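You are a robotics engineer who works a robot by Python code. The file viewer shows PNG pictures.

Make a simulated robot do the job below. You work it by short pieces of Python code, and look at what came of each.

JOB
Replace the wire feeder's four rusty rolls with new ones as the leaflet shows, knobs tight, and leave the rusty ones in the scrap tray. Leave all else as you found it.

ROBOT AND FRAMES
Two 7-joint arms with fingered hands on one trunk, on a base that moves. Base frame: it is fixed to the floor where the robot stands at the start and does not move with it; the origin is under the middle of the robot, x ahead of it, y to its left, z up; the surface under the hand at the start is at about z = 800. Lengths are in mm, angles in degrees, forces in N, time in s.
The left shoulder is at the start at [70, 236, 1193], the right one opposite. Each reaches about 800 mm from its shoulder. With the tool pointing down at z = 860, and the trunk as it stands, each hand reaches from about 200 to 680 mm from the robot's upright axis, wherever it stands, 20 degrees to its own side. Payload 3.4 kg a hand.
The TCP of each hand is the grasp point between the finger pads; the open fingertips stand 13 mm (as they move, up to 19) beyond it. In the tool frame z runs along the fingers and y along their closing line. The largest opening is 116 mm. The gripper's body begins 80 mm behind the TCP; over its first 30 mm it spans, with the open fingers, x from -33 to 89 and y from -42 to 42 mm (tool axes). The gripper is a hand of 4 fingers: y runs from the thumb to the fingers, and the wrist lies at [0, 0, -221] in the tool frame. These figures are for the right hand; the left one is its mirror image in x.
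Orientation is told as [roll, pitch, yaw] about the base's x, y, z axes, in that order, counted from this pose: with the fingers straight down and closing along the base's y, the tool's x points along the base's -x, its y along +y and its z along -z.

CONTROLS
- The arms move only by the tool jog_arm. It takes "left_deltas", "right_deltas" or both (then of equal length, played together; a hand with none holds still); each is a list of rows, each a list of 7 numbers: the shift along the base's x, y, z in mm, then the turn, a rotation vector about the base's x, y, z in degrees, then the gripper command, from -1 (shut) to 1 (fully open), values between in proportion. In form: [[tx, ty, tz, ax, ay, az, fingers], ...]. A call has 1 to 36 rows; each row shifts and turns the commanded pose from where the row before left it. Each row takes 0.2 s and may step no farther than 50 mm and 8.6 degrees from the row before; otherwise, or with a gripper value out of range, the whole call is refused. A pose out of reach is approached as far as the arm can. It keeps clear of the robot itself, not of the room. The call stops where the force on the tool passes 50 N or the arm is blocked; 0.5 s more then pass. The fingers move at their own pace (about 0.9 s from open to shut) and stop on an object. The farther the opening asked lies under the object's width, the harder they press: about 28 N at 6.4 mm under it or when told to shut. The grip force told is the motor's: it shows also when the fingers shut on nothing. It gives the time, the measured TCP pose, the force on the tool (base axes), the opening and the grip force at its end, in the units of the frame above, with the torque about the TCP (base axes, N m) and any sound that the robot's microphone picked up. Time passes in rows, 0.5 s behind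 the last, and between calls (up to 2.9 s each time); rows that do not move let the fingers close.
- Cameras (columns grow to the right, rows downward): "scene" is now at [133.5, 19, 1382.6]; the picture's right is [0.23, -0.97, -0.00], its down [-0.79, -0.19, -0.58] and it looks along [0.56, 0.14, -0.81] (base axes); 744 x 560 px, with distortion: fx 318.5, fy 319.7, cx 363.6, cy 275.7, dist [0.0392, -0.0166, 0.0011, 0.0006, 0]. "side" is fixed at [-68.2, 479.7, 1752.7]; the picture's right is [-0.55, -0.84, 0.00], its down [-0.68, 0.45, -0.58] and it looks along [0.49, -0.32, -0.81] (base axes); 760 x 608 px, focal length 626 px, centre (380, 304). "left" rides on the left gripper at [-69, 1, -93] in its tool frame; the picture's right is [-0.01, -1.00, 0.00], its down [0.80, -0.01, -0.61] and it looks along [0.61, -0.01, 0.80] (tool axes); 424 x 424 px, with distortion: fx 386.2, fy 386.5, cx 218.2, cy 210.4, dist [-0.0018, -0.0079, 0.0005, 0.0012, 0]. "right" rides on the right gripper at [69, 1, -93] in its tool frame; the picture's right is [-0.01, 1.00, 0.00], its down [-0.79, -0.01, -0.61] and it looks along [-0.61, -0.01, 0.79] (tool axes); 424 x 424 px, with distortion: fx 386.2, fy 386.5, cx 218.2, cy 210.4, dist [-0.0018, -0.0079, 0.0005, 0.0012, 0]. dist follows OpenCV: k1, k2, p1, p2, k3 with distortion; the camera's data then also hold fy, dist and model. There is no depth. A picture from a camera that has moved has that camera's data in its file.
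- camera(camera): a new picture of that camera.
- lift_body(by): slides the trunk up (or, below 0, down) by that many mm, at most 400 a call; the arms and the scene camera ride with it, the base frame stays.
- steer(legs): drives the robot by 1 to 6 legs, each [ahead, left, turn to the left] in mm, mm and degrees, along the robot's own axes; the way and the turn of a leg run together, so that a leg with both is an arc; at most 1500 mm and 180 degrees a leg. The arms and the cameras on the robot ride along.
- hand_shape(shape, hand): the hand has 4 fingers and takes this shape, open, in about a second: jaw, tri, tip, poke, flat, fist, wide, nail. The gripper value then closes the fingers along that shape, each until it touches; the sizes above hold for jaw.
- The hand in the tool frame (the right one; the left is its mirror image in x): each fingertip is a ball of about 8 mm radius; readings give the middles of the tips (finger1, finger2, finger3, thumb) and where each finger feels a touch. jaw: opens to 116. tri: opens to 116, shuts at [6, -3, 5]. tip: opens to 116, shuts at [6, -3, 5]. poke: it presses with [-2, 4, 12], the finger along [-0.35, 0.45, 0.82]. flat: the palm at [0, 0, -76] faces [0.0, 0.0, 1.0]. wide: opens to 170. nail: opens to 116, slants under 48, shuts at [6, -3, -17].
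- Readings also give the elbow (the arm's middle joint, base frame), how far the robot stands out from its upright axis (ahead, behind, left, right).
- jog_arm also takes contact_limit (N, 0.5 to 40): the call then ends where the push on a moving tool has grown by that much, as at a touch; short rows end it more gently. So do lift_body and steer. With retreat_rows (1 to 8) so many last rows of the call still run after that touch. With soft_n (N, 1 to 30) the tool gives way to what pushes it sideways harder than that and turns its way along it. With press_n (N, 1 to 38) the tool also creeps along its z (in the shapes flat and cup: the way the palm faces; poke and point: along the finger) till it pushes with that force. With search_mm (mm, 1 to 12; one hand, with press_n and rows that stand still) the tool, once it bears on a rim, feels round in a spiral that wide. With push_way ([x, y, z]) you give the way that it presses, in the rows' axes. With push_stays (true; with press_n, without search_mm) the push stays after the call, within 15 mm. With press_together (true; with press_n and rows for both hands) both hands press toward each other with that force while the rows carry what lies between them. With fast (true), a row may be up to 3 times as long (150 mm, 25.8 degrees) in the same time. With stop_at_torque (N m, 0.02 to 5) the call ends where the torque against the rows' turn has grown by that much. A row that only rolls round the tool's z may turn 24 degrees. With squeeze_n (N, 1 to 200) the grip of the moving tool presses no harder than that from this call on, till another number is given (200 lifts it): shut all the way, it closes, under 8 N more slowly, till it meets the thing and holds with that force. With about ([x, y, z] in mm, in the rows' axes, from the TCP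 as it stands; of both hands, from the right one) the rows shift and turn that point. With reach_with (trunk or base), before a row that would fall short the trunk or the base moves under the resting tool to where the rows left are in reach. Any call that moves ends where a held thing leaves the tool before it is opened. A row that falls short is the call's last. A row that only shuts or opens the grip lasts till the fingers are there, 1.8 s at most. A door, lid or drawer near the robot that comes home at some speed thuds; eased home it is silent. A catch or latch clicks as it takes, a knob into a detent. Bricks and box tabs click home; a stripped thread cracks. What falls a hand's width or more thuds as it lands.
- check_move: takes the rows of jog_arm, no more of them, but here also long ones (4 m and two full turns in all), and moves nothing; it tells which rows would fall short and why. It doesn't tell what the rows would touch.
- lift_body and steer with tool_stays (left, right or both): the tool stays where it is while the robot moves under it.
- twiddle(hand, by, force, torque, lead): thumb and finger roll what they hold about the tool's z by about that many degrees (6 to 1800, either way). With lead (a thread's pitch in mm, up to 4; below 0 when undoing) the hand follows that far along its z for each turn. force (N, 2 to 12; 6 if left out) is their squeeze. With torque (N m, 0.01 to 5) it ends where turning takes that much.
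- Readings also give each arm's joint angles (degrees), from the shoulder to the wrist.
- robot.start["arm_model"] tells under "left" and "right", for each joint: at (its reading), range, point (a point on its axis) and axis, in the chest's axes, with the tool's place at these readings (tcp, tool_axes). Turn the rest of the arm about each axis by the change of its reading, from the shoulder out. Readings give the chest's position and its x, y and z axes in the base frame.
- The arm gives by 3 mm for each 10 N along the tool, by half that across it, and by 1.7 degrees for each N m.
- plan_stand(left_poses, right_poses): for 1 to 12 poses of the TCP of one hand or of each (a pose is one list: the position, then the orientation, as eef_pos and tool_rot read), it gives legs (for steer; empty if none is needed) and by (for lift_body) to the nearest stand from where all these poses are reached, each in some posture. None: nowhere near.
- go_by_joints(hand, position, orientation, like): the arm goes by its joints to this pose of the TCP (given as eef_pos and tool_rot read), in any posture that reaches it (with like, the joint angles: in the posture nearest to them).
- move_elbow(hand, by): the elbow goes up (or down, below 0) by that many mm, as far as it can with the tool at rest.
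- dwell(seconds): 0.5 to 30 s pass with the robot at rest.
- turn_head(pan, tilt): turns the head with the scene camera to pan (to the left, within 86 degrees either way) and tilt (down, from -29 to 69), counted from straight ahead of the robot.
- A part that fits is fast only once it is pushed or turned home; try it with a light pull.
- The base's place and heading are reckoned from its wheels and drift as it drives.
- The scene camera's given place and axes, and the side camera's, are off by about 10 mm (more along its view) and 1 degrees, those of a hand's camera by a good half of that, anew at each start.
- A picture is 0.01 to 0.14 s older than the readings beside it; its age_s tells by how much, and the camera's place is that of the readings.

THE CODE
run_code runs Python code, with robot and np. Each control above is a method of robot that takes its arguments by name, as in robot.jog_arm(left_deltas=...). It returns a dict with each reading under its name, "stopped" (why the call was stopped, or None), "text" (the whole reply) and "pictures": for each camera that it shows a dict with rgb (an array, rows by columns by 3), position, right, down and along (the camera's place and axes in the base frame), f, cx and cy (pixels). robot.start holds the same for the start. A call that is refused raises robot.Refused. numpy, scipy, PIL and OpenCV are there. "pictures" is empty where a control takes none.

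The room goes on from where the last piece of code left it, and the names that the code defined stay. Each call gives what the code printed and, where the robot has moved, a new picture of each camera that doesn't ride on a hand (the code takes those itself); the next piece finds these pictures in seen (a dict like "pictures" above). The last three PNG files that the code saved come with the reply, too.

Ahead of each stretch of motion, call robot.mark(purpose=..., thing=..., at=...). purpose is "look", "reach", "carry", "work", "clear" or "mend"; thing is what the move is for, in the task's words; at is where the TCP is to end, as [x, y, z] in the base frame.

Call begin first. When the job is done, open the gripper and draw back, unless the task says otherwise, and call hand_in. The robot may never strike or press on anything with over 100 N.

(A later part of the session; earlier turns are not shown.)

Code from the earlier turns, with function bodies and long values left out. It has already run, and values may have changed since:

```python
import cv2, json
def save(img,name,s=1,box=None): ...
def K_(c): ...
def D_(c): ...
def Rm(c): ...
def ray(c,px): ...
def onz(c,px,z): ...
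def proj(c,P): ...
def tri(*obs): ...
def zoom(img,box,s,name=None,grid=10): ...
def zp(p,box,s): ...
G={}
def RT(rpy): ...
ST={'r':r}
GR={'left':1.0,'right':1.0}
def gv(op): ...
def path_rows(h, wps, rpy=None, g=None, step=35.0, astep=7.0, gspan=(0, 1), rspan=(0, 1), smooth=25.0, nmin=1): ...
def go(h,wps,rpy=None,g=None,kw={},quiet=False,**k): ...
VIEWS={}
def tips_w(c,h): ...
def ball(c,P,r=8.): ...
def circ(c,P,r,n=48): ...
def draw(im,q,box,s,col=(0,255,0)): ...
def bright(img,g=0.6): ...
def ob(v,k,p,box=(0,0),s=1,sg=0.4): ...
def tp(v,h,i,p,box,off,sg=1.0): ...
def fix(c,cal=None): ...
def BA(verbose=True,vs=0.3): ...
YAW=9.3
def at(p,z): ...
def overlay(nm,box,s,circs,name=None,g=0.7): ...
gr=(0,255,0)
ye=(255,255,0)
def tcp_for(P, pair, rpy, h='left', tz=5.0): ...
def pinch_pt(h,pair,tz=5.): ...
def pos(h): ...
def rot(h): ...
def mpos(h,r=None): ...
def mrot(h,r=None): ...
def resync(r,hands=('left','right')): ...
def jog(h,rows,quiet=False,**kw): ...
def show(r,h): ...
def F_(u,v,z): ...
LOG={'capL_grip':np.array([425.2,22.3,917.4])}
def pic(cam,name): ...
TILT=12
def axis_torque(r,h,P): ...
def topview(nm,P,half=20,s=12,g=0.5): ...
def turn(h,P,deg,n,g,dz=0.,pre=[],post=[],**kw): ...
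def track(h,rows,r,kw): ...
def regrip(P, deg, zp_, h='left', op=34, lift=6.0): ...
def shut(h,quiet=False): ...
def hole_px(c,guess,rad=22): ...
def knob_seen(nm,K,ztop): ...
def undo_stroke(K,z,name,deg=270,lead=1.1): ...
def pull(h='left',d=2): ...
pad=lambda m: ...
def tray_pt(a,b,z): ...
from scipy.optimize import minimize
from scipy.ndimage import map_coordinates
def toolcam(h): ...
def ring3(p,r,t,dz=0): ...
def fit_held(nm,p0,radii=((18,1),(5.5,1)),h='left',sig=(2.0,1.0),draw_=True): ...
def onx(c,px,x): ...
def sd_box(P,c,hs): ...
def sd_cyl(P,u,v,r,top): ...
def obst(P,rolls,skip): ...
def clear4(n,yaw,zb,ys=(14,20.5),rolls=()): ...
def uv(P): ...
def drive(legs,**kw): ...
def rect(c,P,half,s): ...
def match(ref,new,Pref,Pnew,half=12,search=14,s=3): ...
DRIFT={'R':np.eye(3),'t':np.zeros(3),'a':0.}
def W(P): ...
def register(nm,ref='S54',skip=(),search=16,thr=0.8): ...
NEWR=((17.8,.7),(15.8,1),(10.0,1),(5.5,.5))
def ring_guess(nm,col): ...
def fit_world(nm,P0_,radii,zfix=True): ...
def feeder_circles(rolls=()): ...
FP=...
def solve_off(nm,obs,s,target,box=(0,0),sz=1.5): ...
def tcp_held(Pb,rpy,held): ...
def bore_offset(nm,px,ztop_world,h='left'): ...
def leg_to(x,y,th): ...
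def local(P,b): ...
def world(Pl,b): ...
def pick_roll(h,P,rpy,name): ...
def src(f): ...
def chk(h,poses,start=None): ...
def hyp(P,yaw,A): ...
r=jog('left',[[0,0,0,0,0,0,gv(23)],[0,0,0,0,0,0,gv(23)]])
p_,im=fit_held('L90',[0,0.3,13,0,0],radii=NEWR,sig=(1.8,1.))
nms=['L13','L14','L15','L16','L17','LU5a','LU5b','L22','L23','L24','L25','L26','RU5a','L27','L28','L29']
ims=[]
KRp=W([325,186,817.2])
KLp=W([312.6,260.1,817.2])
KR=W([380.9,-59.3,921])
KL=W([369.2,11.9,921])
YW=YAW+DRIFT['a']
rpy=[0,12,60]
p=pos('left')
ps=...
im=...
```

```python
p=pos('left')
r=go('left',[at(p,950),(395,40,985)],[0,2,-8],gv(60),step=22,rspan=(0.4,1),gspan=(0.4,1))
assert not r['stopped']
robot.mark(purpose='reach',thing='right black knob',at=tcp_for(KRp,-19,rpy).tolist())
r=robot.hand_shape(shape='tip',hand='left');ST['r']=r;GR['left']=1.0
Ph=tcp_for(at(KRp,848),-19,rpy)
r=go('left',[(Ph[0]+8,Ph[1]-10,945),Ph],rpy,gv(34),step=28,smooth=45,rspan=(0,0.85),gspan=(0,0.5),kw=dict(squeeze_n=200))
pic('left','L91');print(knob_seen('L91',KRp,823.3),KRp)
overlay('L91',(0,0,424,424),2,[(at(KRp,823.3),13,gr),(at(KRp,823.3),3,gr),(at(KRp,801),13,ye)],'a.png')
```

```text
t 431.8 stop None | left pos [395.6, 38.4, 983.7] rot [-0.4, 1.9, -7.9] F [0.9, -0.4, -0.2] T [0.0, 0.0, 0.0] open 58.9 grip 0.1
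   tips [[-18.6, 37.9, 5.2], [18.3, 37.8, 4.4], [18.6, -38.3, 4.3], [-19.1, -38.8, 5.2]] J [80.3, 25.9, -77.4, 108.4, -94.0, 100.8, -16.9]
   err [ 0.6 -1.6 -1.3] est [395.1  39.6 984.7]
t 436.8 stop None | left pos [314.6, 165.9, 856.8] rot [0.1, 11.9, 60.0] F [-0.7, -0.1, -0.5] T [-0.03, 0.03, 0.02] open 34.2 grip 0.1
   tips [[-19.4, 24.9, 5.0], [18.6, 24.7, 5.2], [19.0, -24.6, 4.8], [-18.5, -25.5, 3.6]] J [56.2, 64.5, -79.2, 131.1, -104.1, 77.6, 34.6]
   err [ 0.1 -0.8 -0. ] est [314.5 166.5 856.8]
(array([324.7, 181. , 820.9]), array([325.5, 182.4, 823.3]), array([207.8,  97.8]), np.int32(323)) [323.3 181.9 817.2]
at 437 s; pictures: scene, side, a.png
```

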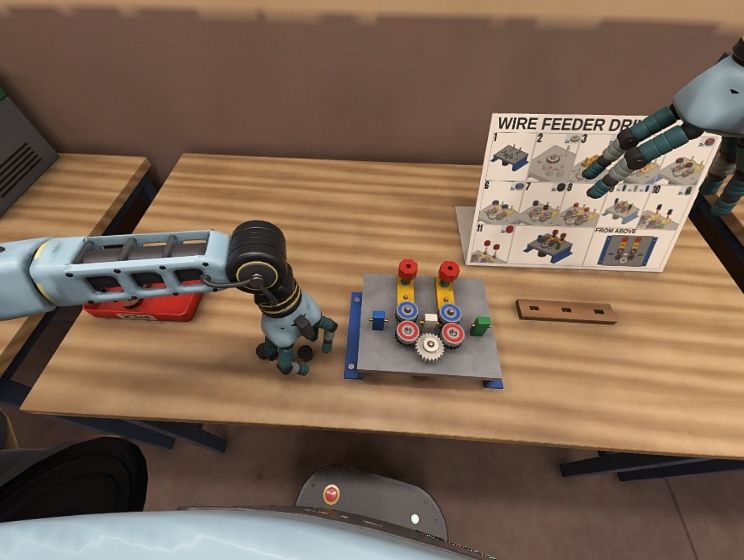

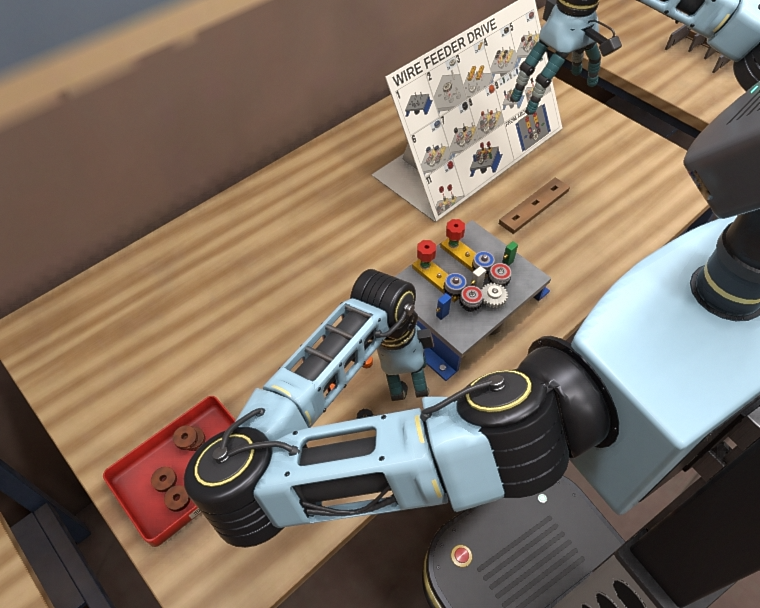

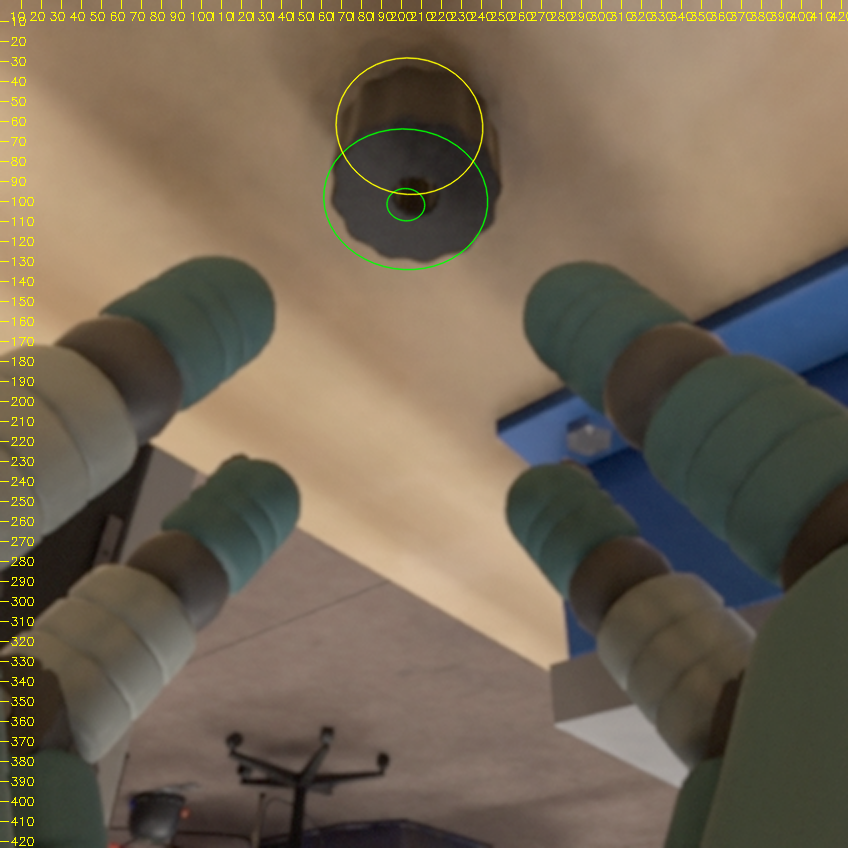

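```python
Kp=knob_seen('L91',KRp,821.5)[1];print(Kp)
Kp=at(Kp,815.8)
r=go('left',[tcp_for(at(Kp,830),-19,rpy),tcp_for(Kp,-19,rpy)],rpy,step=11,smooth=6)
pic('left','L92');print(knob_seen('L92',Kp,821.5),pinch_pt('left',-19))
for nm in ('L15','L26','L23','L29','L22'): print(nm,hole_px(VIEWS[nm],(200,168)))
overlay('L92',(0,0,424,424),2,[(at(Kp,821.5),13,gr),(at(Kp,821.5),3,gr),(at(Kp,801),13,ye)],'a.png')
```

```text
[324.7 181.4 821.5]
t 438.0 stop None | left pos [314.4, 164.6, 825.5] rot [0.2, 11.9, 60.0] F [0.0, 0.5, -0.2] T [0.02, -0.01, 0.03] open 34.2 grip 0.0
   tips [[-19.4, 24.9, 5.0], [18.6, 24.7, 5.2], [19.0, -24.6, 4.8], [-18.5, -25.5, 3.6]] J [53.1, 62.6, -81.4, 127.4, -108.3, 74.3, 33.4]
   err [-1.5 -1.6  0.9] est [315.5 165.8 824.9]
(array([324. , 181.8, 821.8]), array([323.9, 181.6, 821.5]), array([197.1, 167.8]), np.int32(350)) [324.3 181.  816. ]
L15 (array([199.9, 166.6]), np.int32(308))
L26 (array([194.8, 164.6]), np.int32(319))
L23 (array([197.9, 169.7]), np.int32(368))
L29 (array([201.9, 171.9]), np.int32(274))
L22 (array([195.3, 169.2]), np.int32(329))
at 438 s; pictures: scene, side, a.png
```

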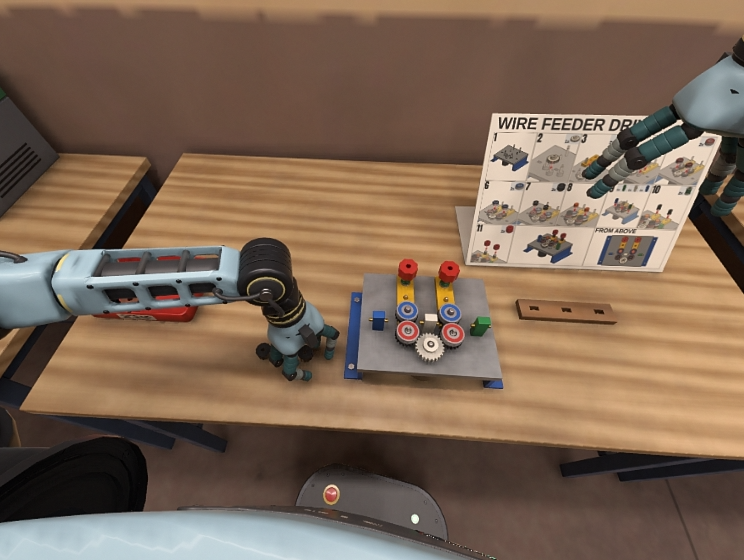

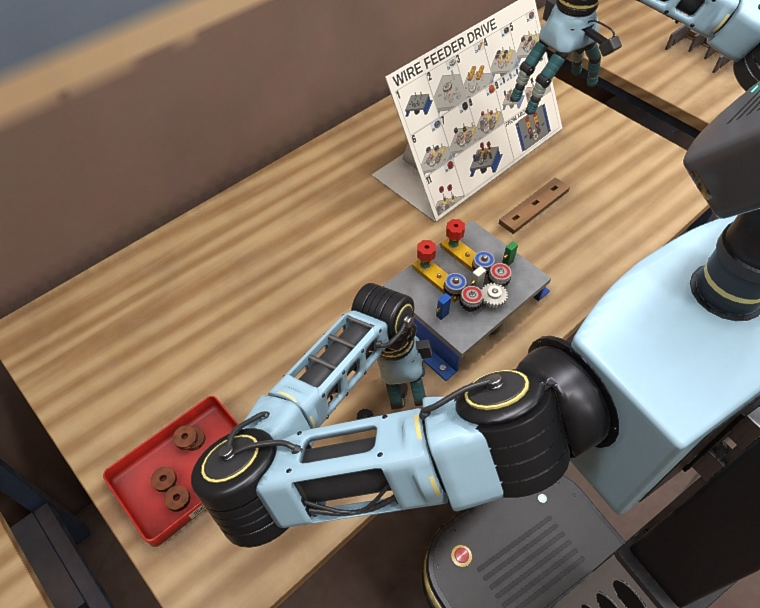

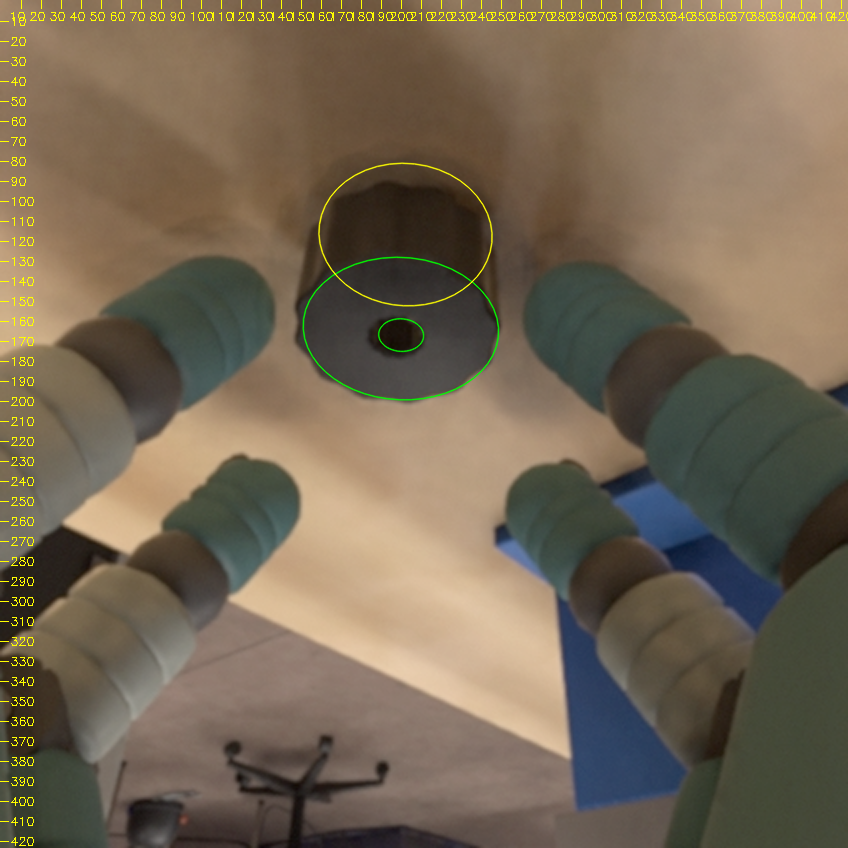

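```python
r=shut('left')
pic('left','L93');print(knob_seen('L93',Kp,821.5),pinch_pt('left',-19))
save(np.hstack([bright(VIEWS[n]['rgb'],.6)[60:240,110:290] for n in ('L92','L93','L29')]),'a.png',3)
```

```text
t 440.1 stop None | left pos [314.5, 164.6, 825.7] rot [0.1, 11.9, 60.0] F [-0.5, -0.7, -0.2] T [0.02, -0.01, -0.01] open 16.0 grip 27.8
   tips [[-19.4, 19.4, 4.1], [18.6, 5.8, 4.2], [18.8, -3.9, 3.8], [-18.0, -17.0, 2.0]] J [53.1, 62.7, -81.4, 127.5, -108.3, 74.3, 33.5]
   > left_mean force: [0.05, 0.29, -0.11]
   > left_touch: [[-18.9, 14.1, 3.9], -, -, [-18.3, -12.7, 2.4]]
   > right_mean force: [-0.07, 0.12, 0.14]
(array([323.4, 182.3, 823.2]), array([322.4, 180.9, 821.5]), array([194.3, 168.5]), np.int32(273)) [323.9 180.5 816.4]
at 440 s; pictures: scene, side, a.png
```

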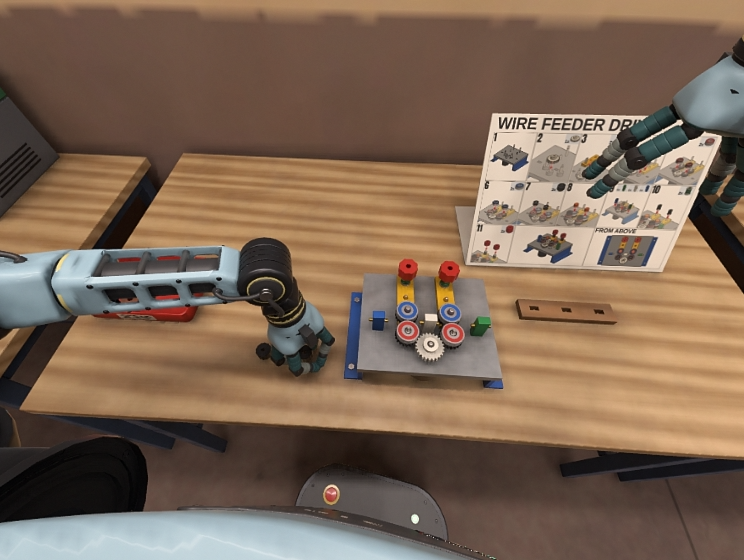

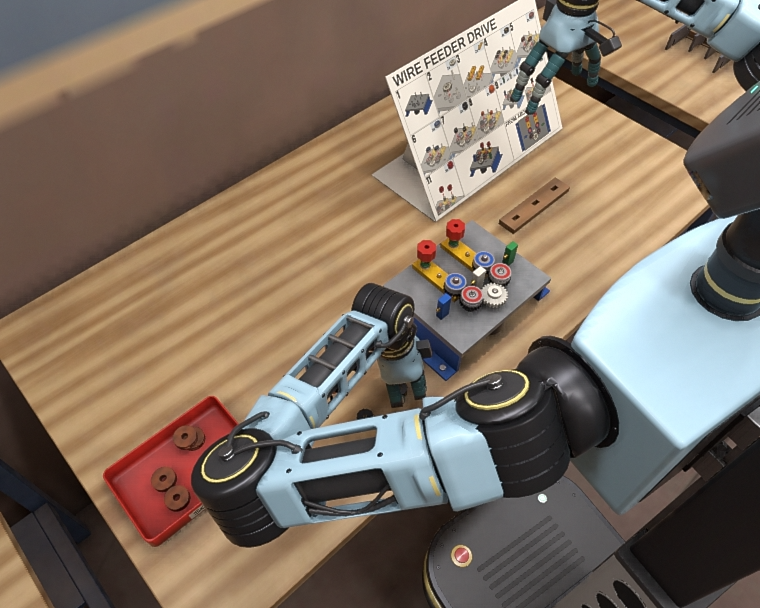

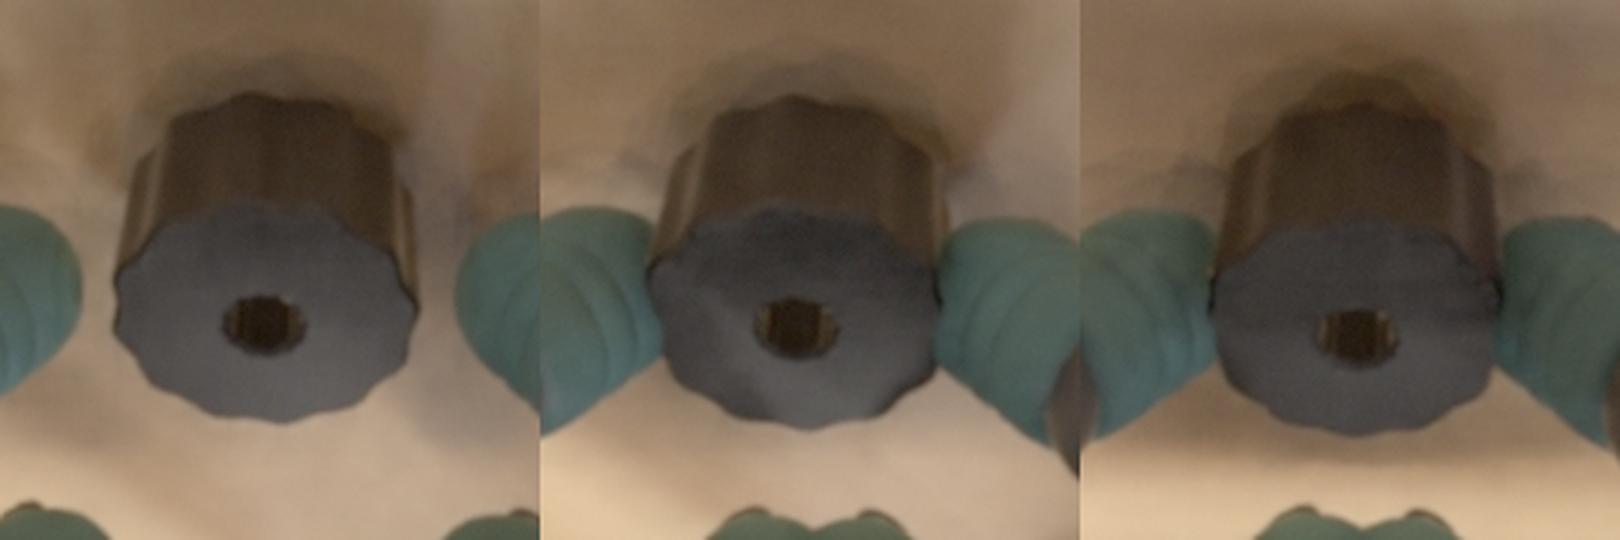

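```python
def knob_in_hand(nm,up=5.8):
    # knob axis point at pinch height, in the tool frame (tool tilted by TILT, knob upright)
    c=VIEWS[nm];px,a=hole_px(c,(198,168));Rw=RT(c['left_rot']);pp=c['left_pos']+Rw@[-19,0,5]
    q=onz(fix(c),px,pp[2]+up);return Rw.T@(at(q,pp[2])-c['left_pos']),px
kh,px=knob_in_hand('L93');print(kh,px,[knob_in_hand(n)[0] for n in ('L15','L26','L28','LU5b')])
rpy=[0,12,YW+128]
Pt=at(KR,948)-RT(rpy)@kh
robot.mark(purpose='carry',thing='right black knob to its stud',at=(at(KR,925)-RT(rpy)@kh).tolist())
p=pos('left')
r=go('left',[at(p,900),(p[0]+10,p[1]-25,985),(Pt[0]-12,Pt[1]+45,985),Pt],rpy,step=26,smooth=40,rspan=(0.08,0.92))
pic('left','L94');print(knob_in_hand('L94'))
overlay('L94',(0,0,424,424),3,feeder_circles()+[(W(at(G['bkR'],904.7)),15.8,ye)],'a.png')
```

```text
[-19.3   1.4   4.9] [194.4 168.6] [array([-20.1,  -0.1,   4.8]), array([-20.7,   1.3,   4.6]), array([-18.4,   0.2,   5.1]), array([-19.1,   1.2,   5. ])]
t 445.0 stop None | left pos [396.2, -72.4, 955.8] rot [-0.1, 12.0, 137.5] F [-0.7, 0.6, -0.6] T [-0.02, -0.04, -0.01] open 15.7 grip 28.1
   tips [[-19.4, 19.4, 4.1], [18.6, 5.8, 4.2], [18.8, -3.9, 3.8], [-18.0, -17.0, 2.0]] J [74.8, 10.7, -80.1, 104.0, -112.2, 92.1, 137.2]
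   > left_touch: [[-19.2, 13.2, 3.8], -, -, [-18.5, -13.6, 2.9]]
   err [ 1.7  1.7 -1. ] est [394.9 -73.7 956.6]
(array([-19.3,   1.5,   4.9]), array([193.9, 168.6]))
at 445 s; pictures: scene, side, a.png
```

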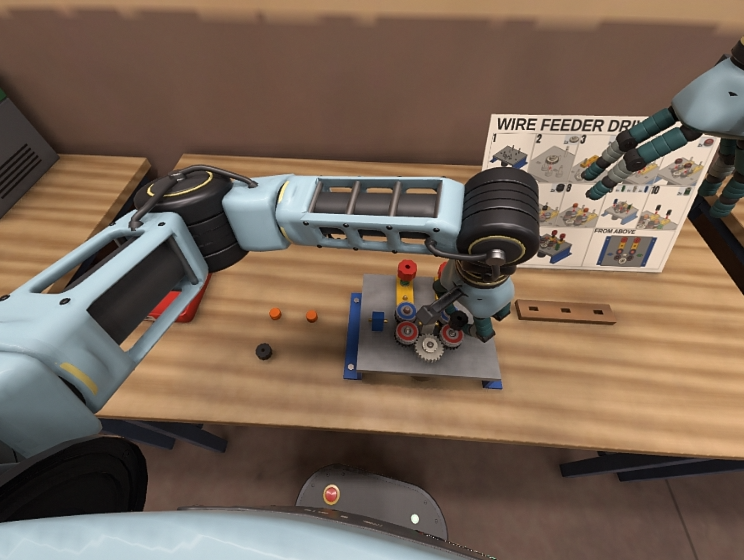

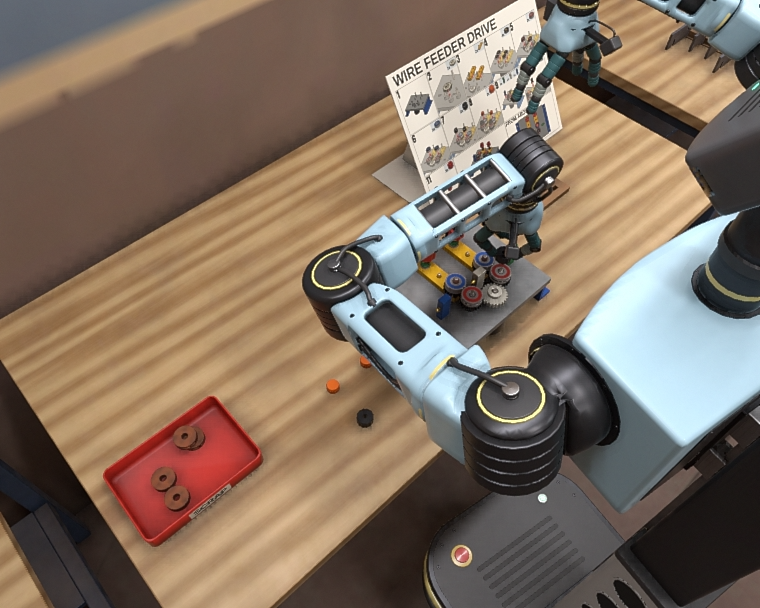

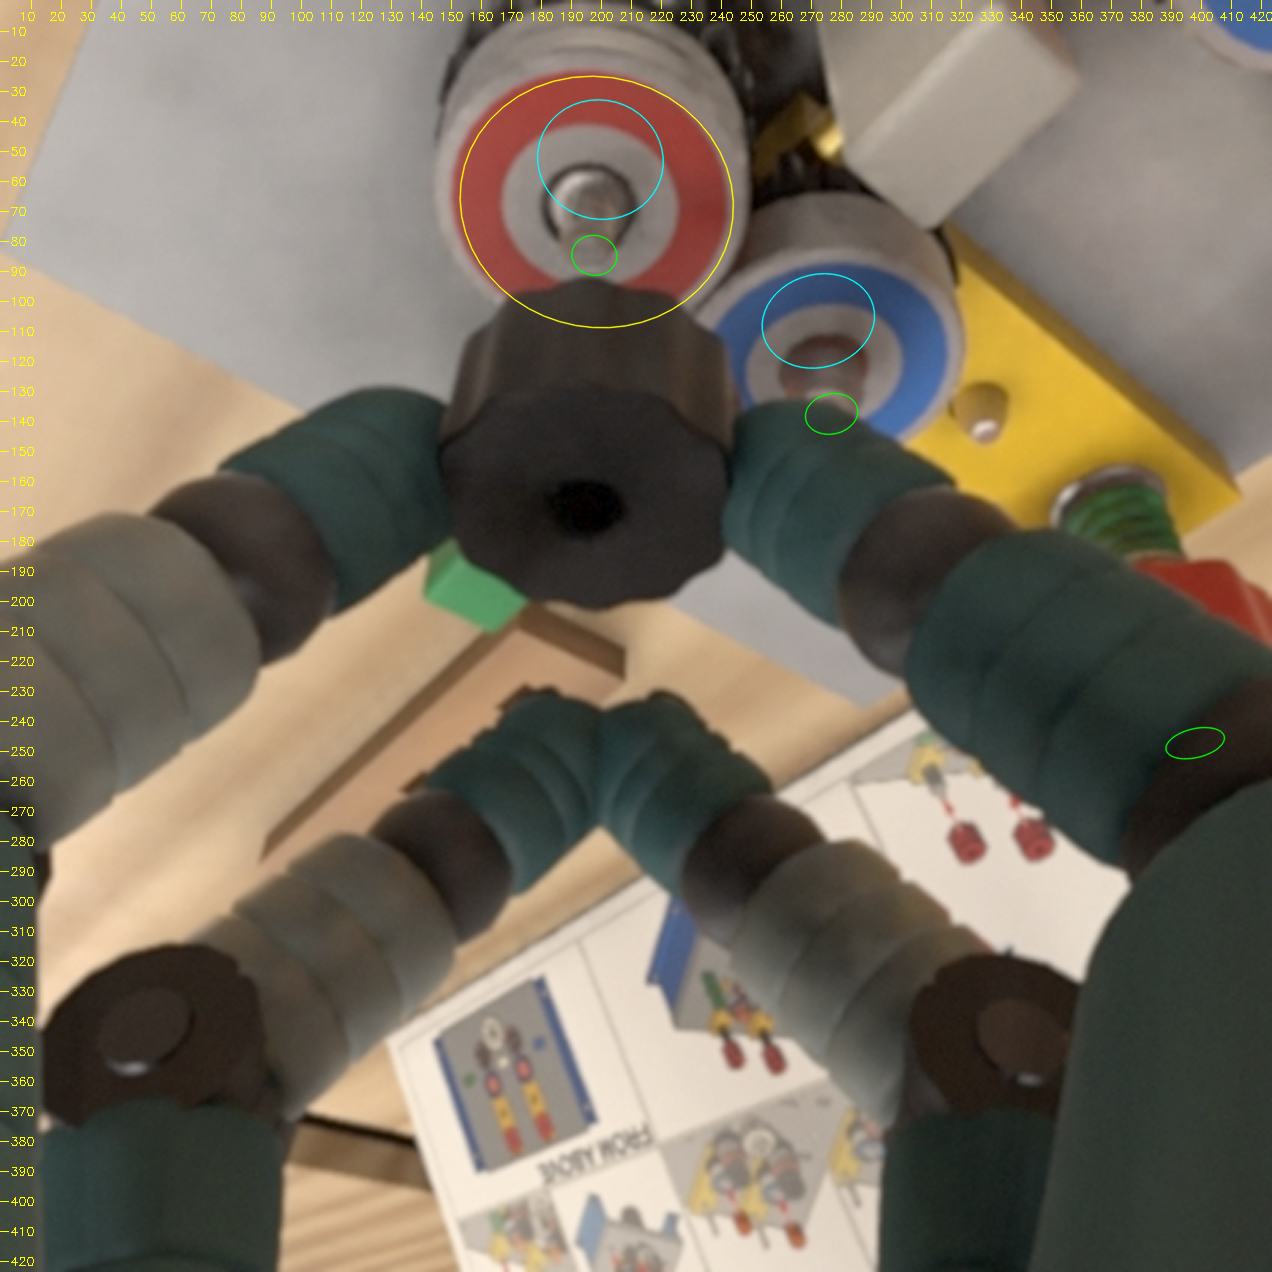

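```python
FP['sRs']=np.array([380.9,-59.3,904.5]);FP['sLs']=np.array([369.1,11.8,904.5])
Tg=solve_off('L94',{'sRt':(590,253),'sRs':(589,203)},3,FP['sRt'])
kh=knob_in_hand('L94')[0]
P=at(Tg,931.5)-RT(rot('left'))@kh;d=P-pos('left');print(d)
rows=[[d[0]*.6,d[1]*.6,d[2]*.4,0,0,0,-1],[d[0]*.4,d[1]*.4,d[2]*.35,0,0,0,-1],[0,0,d[2]*.25,0,0,0,-1]]+[[0,0,-1.2,0,0,0,-1]]*8
r=jog('left',rows,contact_limit=3)
print('pinch',pinch_pt('left',-19))
pic('left','L95');print(knob_in_hand('L95'))
overlay('L95',(0,0,424,424),3,feeder_circles()+[(W(at(G['bkR'],904.7)),15.8,ye)],'a.png')
```

```text
fit [-1.08, 0.15, 0.36, -0.0, 0.02, -0.01] {'sRt': [-0.6, -1.0], 'sRs': [0.7, 1.1]}
target [379.3 -63.  913.8] shift [-1.1  0.1  0.3]
[ -1.4  -0.2 -16.2]
t 447.3 stop stopped in row 8 (left hand): the force on the tool changed by as much as was asked; the commanded pose now lies on the row's line, as far along as the tool got | left pos [394.4, -72.2, 937.2] rot [-0.2, 11.9, 137.5] F [-0.2, -0.4, 0.7] T [-0.01, 0.01, 0.0] open 15.7 grip 27.7
   tips [[-19.4, 19.4, 4.1], [18.6, 5.8, 4.2], [18.8, -3.9, 3.8], [-18.0, -17.0, 2.0]] J [73.2, 11.1, -81.8, 104.1, -114.1, 90.5, 137.4]
   > left_touch: [[-19.7, 14.1, 3.6], -, -, [-17.8, -13.1, 3.1]]
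   > stopped in row 8 (left hand): the force on the tool changed by as much as was asked; the commanded pose now lies on the row's line, as far along as the tool got
   err [0.9 1.7 6.5] est [393.7 -73.5 937.2]
pinch [380.8 -61.7 928.4]
(array([-19.2,   1.5,   4.9]), array([193.9, 168.8]))
at 447 s; pictures: scene, side, a.png
```

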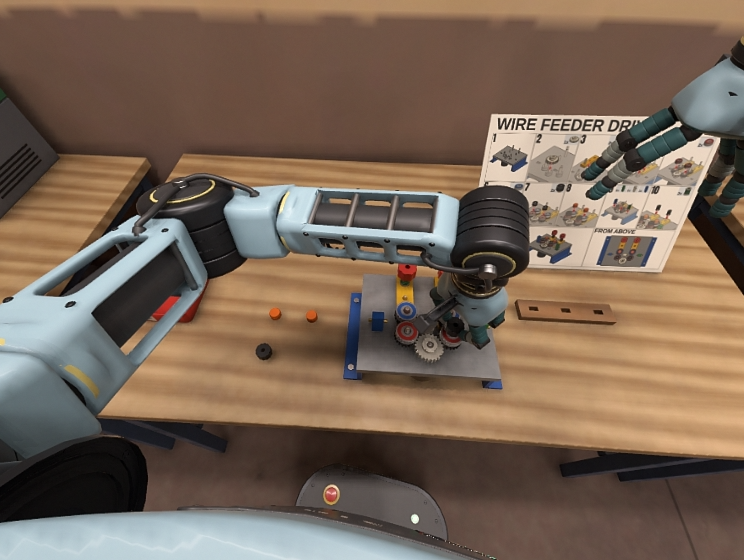

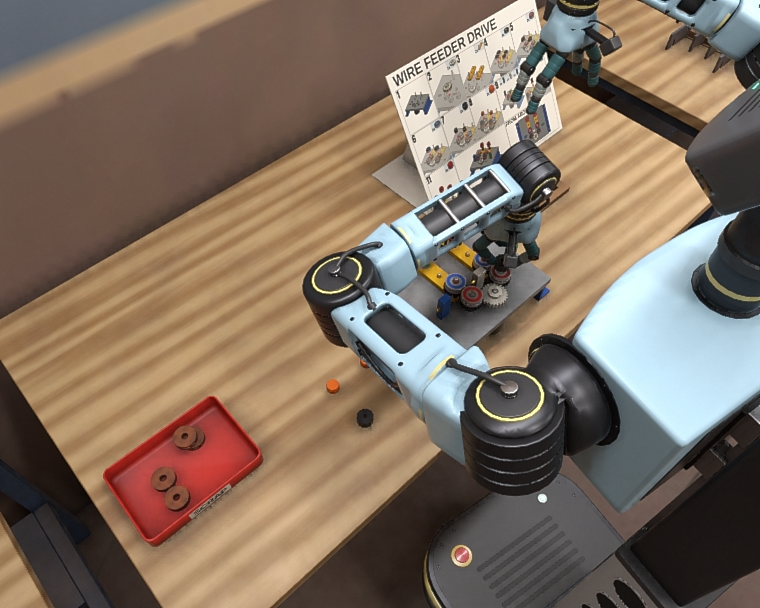

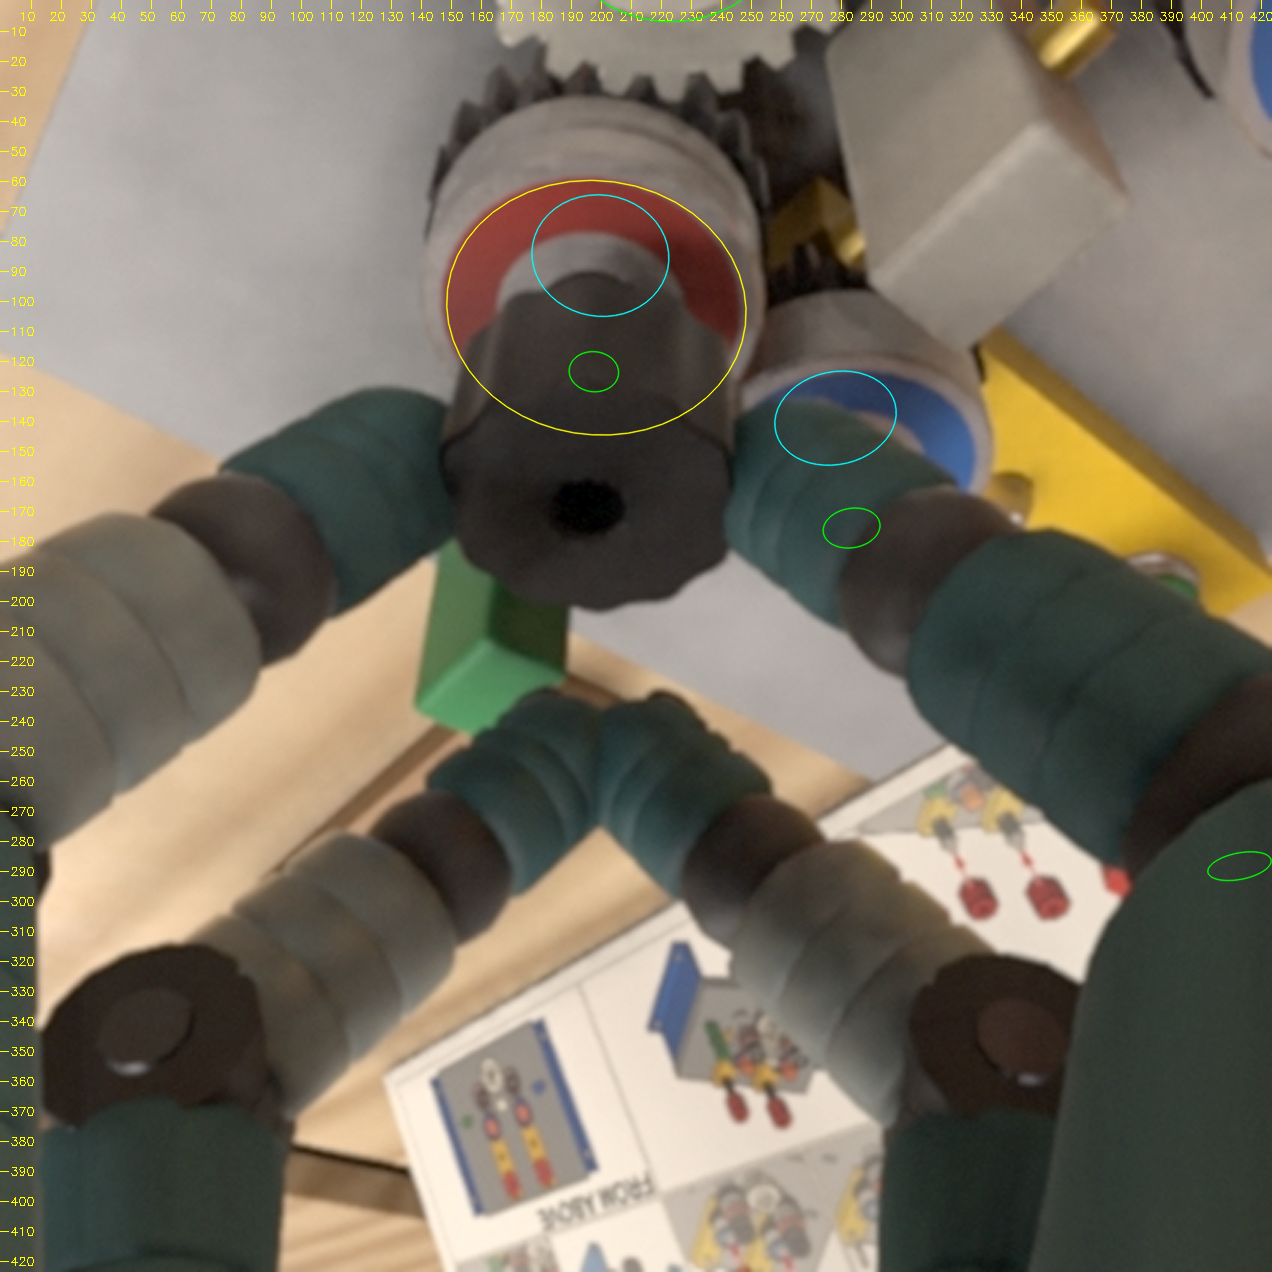

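```python
def fit_arc(nm,P0_,rings,a0=-95,a1=95):
    c=fix(VIEWS[nm]);img=VIEWS[nm]['rgb'].astype(np.float32);yw=np.radians(VIEWS[nm]['left_rot'][2]);t=yw+np.radians(np.linspace(a0,a1,60))
    p=np.array(P0_,float)
    for sg in (1.8,1.0):
        B=np.log(cv2.GaussianBlur(img,(0,0),sg)+8)
        def sc(x):
            s=0
            for r_,dz in rings:
                f=lambda rr:proj(c,np.c_[x[0]+rr*np.cos(t),x[1]+rr*np.sin(t),0*t+p[2]+dz])
                a=f(r_+.3);b=f(r_-.3)
                d=sum((map_coordinates(B[...,k],a.T[::-1],order=1,mode='nearest')-map_coordinates(B[...,k],b.T[::-1],order=1,mode='nearest'))**2 for k in range(3))
                s+=np.mean(np.sqrt(np.sqrt(d+1e-5)))
            return -s
        starts=[p[:2]+[dx,dy] for dx in (-.8,.8) for dy in (-.8,.8)] if sg>1.5 else [p[:2]]
        p[:2]=min((minimize(sc,q,method='Nelder-Mead',options=dict(initial_simplex=np.vstack([q,q+.5*np.eye(2)]),xatol=.02,fatol=1e-5)) for q in starts),key=lambda s:s.fun).x
    return p
ims=[]
for nm,K,rings in (('L14',G['bkL'],((18,0),(18,-11.5))),('L15',G['bkL'],((18,0),(18,-11.5))),('L25',G['bkR'],((18,0),(18,-11.5))),('L26',G['bkR'],((18,0),(18,-11.5))),('L27',G['bkR'],((18,0),(18,-11.5))),('L95',KR,((15.8,0),(10,0),(18,-11.5)))):
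    q=fit_arc(nm,at(K,904.7),rings);s_=knob_seen(nm,q,926.8 if nm!='L95' else 934.5)
    print(nm,'roll',q,'hole crosses axis at',s_[0],'px',s_[2])
    ims.append(overlay(nm,(130,10,270,210),4,[(q+[0,0,dz],r_,gr) for r_,dz in rings],g=.55))
save(np.vstack([np.hstack(ims[:3]),np.hstack(ims[3:])]),'a.png')
```

```text
L14 roll [369.1  11.1 904.7] hole crosses axis at [369.1  11.1 927.5] px [200.1 113.6]
L15 roll [368.6  10.  904.7] hole crosses axis at [368.8   9.9 927.6] px [199.8 166.6]
L25 roll [380.4 -59.6 904.7] hole crosses axis at [380.5 -59.9 927.7] px [200.1 121.2]
L26 roll [378.8 -60.  904.7] hole crosses axis at [378.9 -60.4 927.1] px [194.7 164.6]
L27 roll [379.8 -60.3 904.7] hole crosses axis at [379.9 -60.5 927. ] px [196.1 166.5]
L95 roll [379.8 -63.2 904.7] hole crosses axis at [380.1 -63.  933.5] px [194.2 168.7]
at 447 s; pictures: a.png
```

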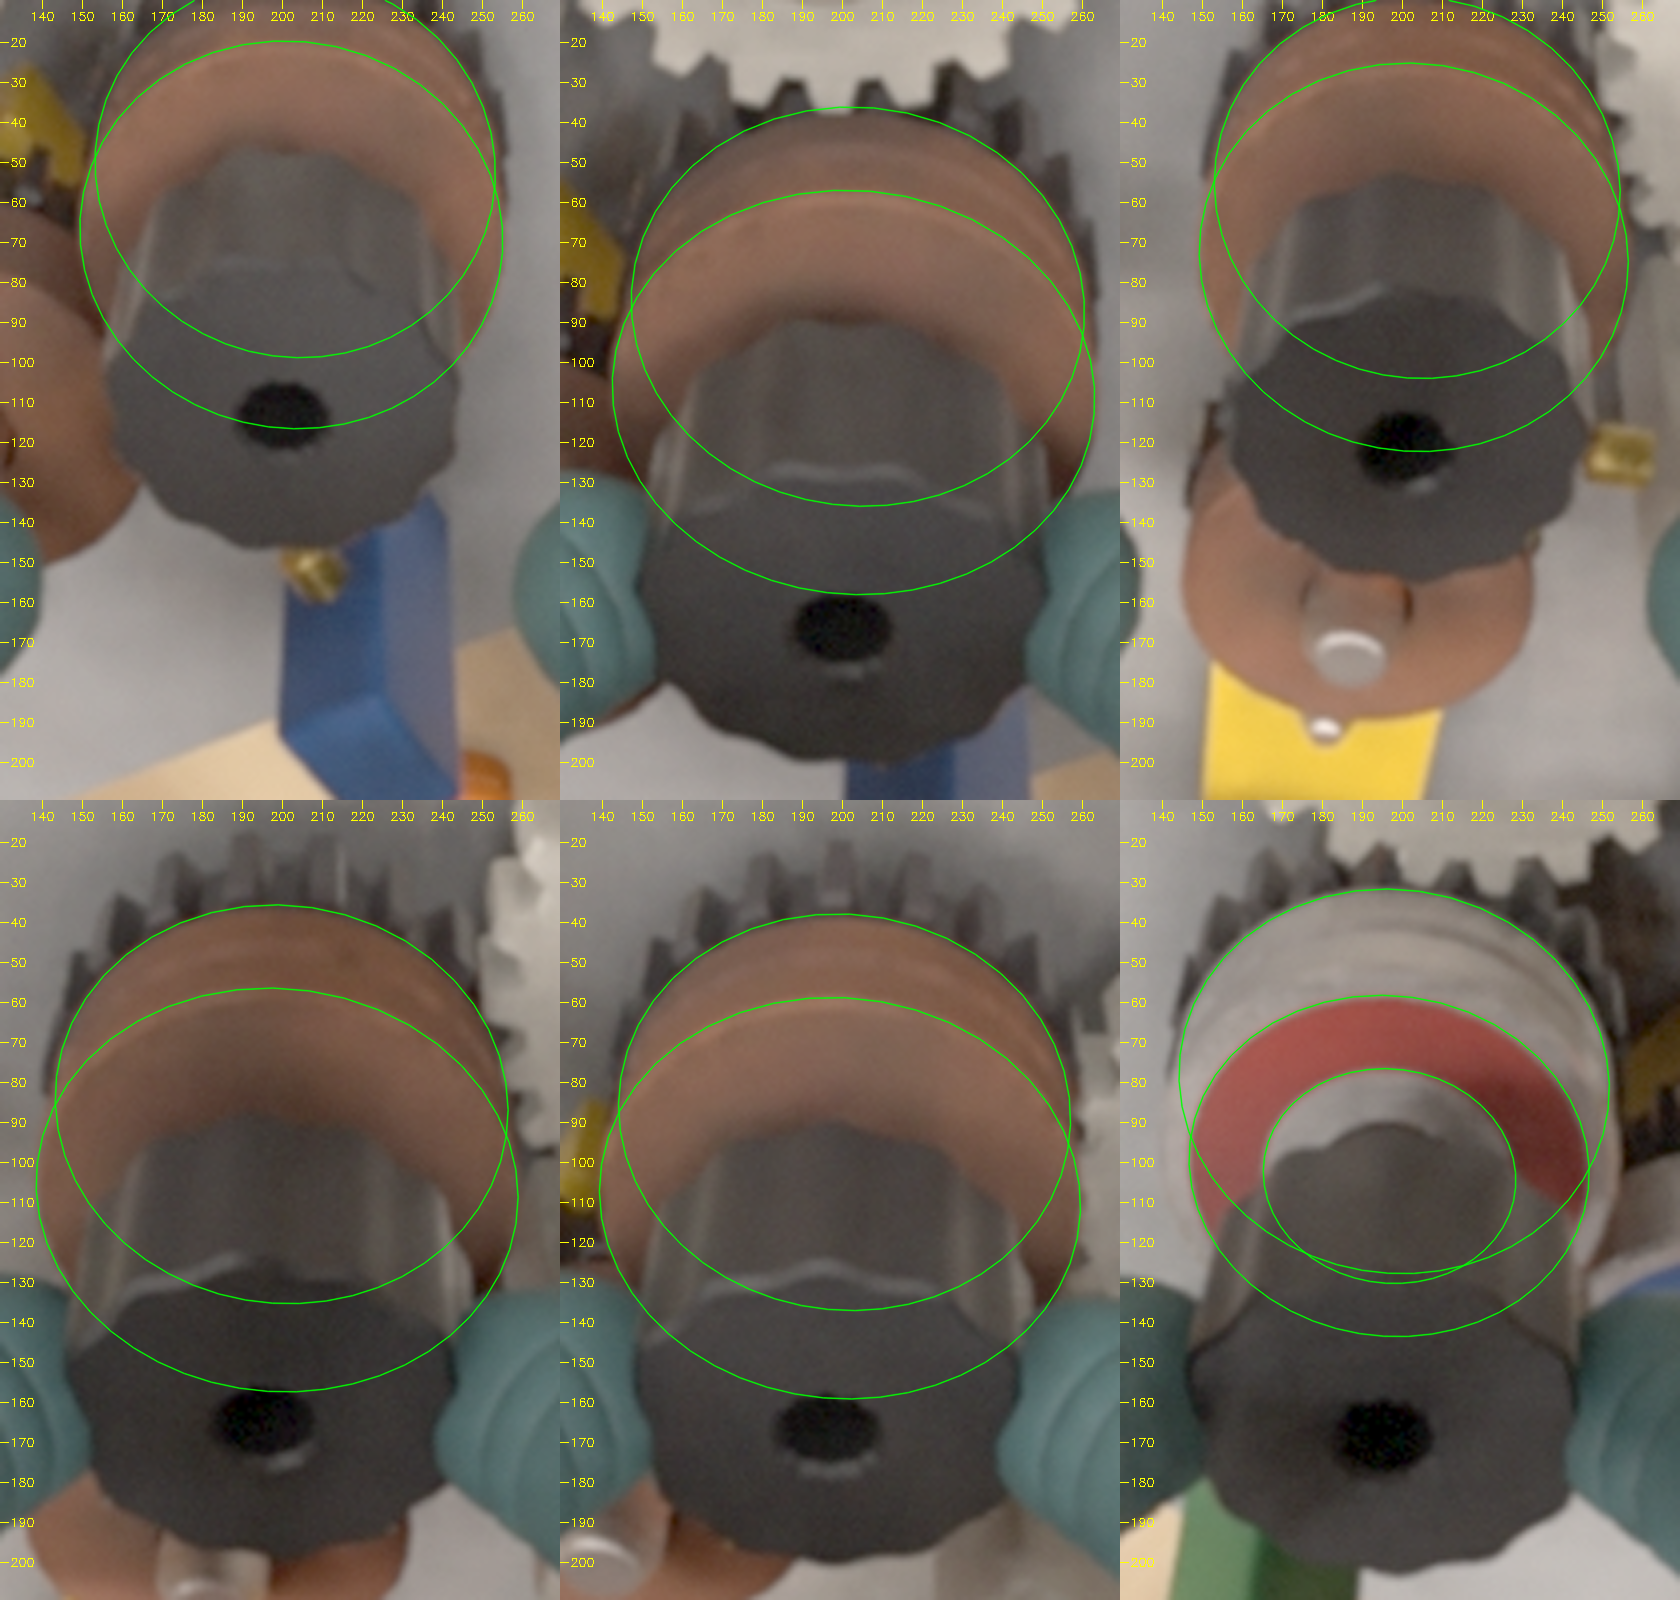

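```python
rows=[[0.5,-0.7,0.3,0,0,0,-1],[0.5,-0.7,0,0,0,0,-1]]+[[0,0,-0.8,0,0,0,-1]]*9
r=jog('left',rows,contact_limit=3)
print('pinch',pinch_pt('left',-19))
pic('left','L96')
q=fit_arc('L96',at(KR,904.7),((15.8,0),(10,0),(18,-11.5)));print(q,knob_seen('L96',q,932))
overlay('L96',(100,0,300,220),4,[(q+[0,0,dz],r_,gr) for r_,dz in ((15.8,0),)],'a.png',g=.55)
```

```text
t 449.0 stop stopped in row 6 (left hand): the force on the tool changed by as much as was asked; the commanded pose now lies on the row's line, as far along as the tool got | left pos [395.3, -75.7, 937.8] rot [-0.1, 11.9, 137.5] F [-1.3, 0.3, -0.1] T [0.0, 0.05, -0.02] open 15.7 grip 28.0
   tips [[-19.4, 19.4, 4.1], [18.6, 5.8, 4.2], [18.8, -3.9, 3.8], [-18.0, -17.0, 2.0]] J [73.2, 10.9, -81.8, 103.6, -114.2, 90.3, 137.1]
   > left_touch: [[-18.5, 13.7, 3.6], -, -, [-18.4, -12.3, 2.6]]
   > stopped in row 6 (left hand): the force on the tool changed by as much as was asked; the commanded pose now lies on the row's line, as far along as the tool got
   err [ 0.6 -0.8  7.5] est [394.9 -75.1 937.8]
pinch [381.9 -63.2 929. ]
[380.  -63.5 904.7] (array([380.1, -63.4, 936. ]), array([382.8, -66.2, 932. ]), array([194.3, 169.4]), np.int32(363))
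at 449 s; pictures: scene, side, a.png
```

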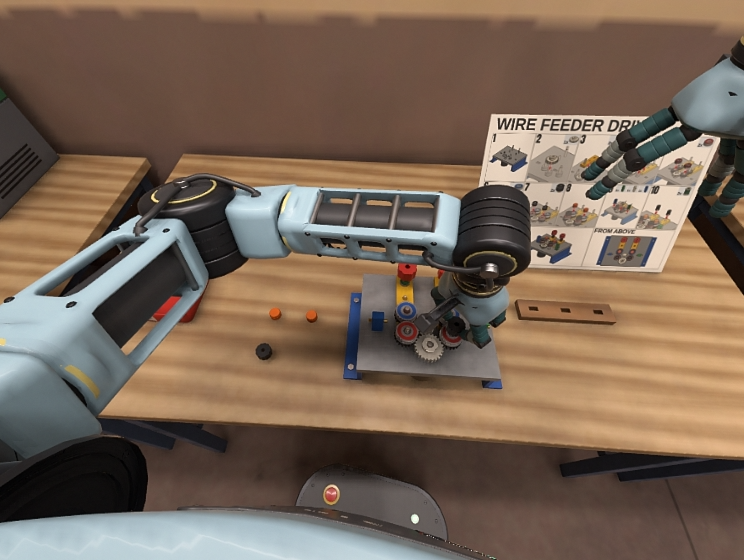

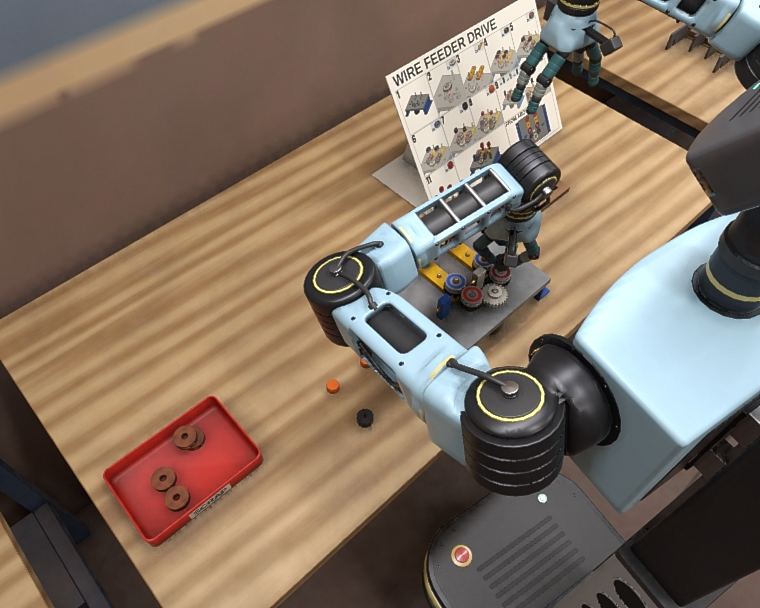

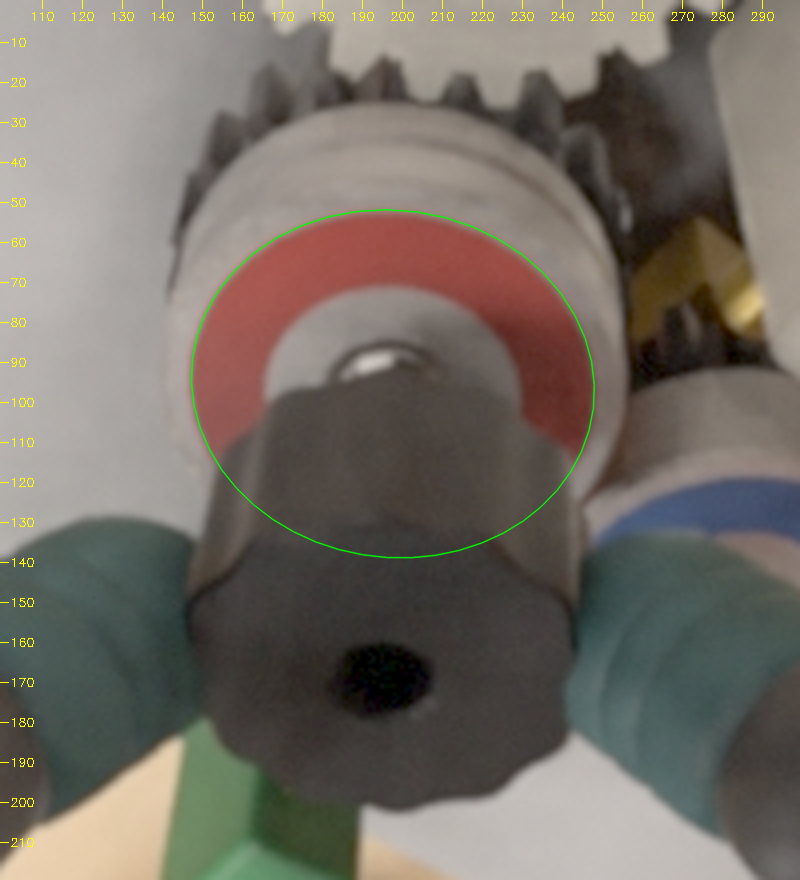

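```python
robot.mark(purpose='work',thing='right black knob onto its stud',at=(pos('left')-[0,0,4]).tolist())
r=jog('left',[[0,0,0,0,0,0,-1]]*4,press_n=5,push_way=[0,0,-1],search_mm=2)
print('pinch',pinch_pt('left',-19))
pic('left','L97')
q=fit_arc('L97',at(KR,904.7),((15.8,0),(10,0),(18,-11.5)));print(q,knob_seen('L97',q,932))
overlay('L97',(100,0,300,220),4,[(q+[0,0,dz],r_,gr) for r_,dz in ((15.8,0),)],'a.png',g=.55)
```

```text
t 467.0 stop None | left pos [394.2, -75.0, 931.9] rot [-0.1, 11.9, 137.5] F [-0.5, -1.7, 4.3] T [0.02, 0.05, 0.0] open 15.7 grip 28.0
   tips [[-19.2, 18.1, 3.9], [18.6, 5.8, 4.2], [18.8, -3.9, 3.8], [-19.2, -18.0, 3.3]] J [72.5, 10.7, -82.1, 103.3, -114.9, 90.1, 137.1]
   > left_mean force: [-0.87, -1.17, 2.83]
   > left_touch: [[-19.4, 13.8, 3.8], -, -, [-18.6, -13.0, 3.9]]
   > right_mean force: [0.03, 0.02, 0.1]
   > the left tool went since the first touch: [0.0, -0.5, -0.1]
   err [-0.7  0.1 -5.9] est [394.2 -75.  931.9]
pinch [381.3 -63.1 923.1]
[380.  -62.3 904.7] (array([379.7, -62.6, 930.3]), array([378.6, -61.4, 932. ]), array([196.8, 169.2]), np.int32(351))
at 467 s; pictures: scene, side, a.png
```

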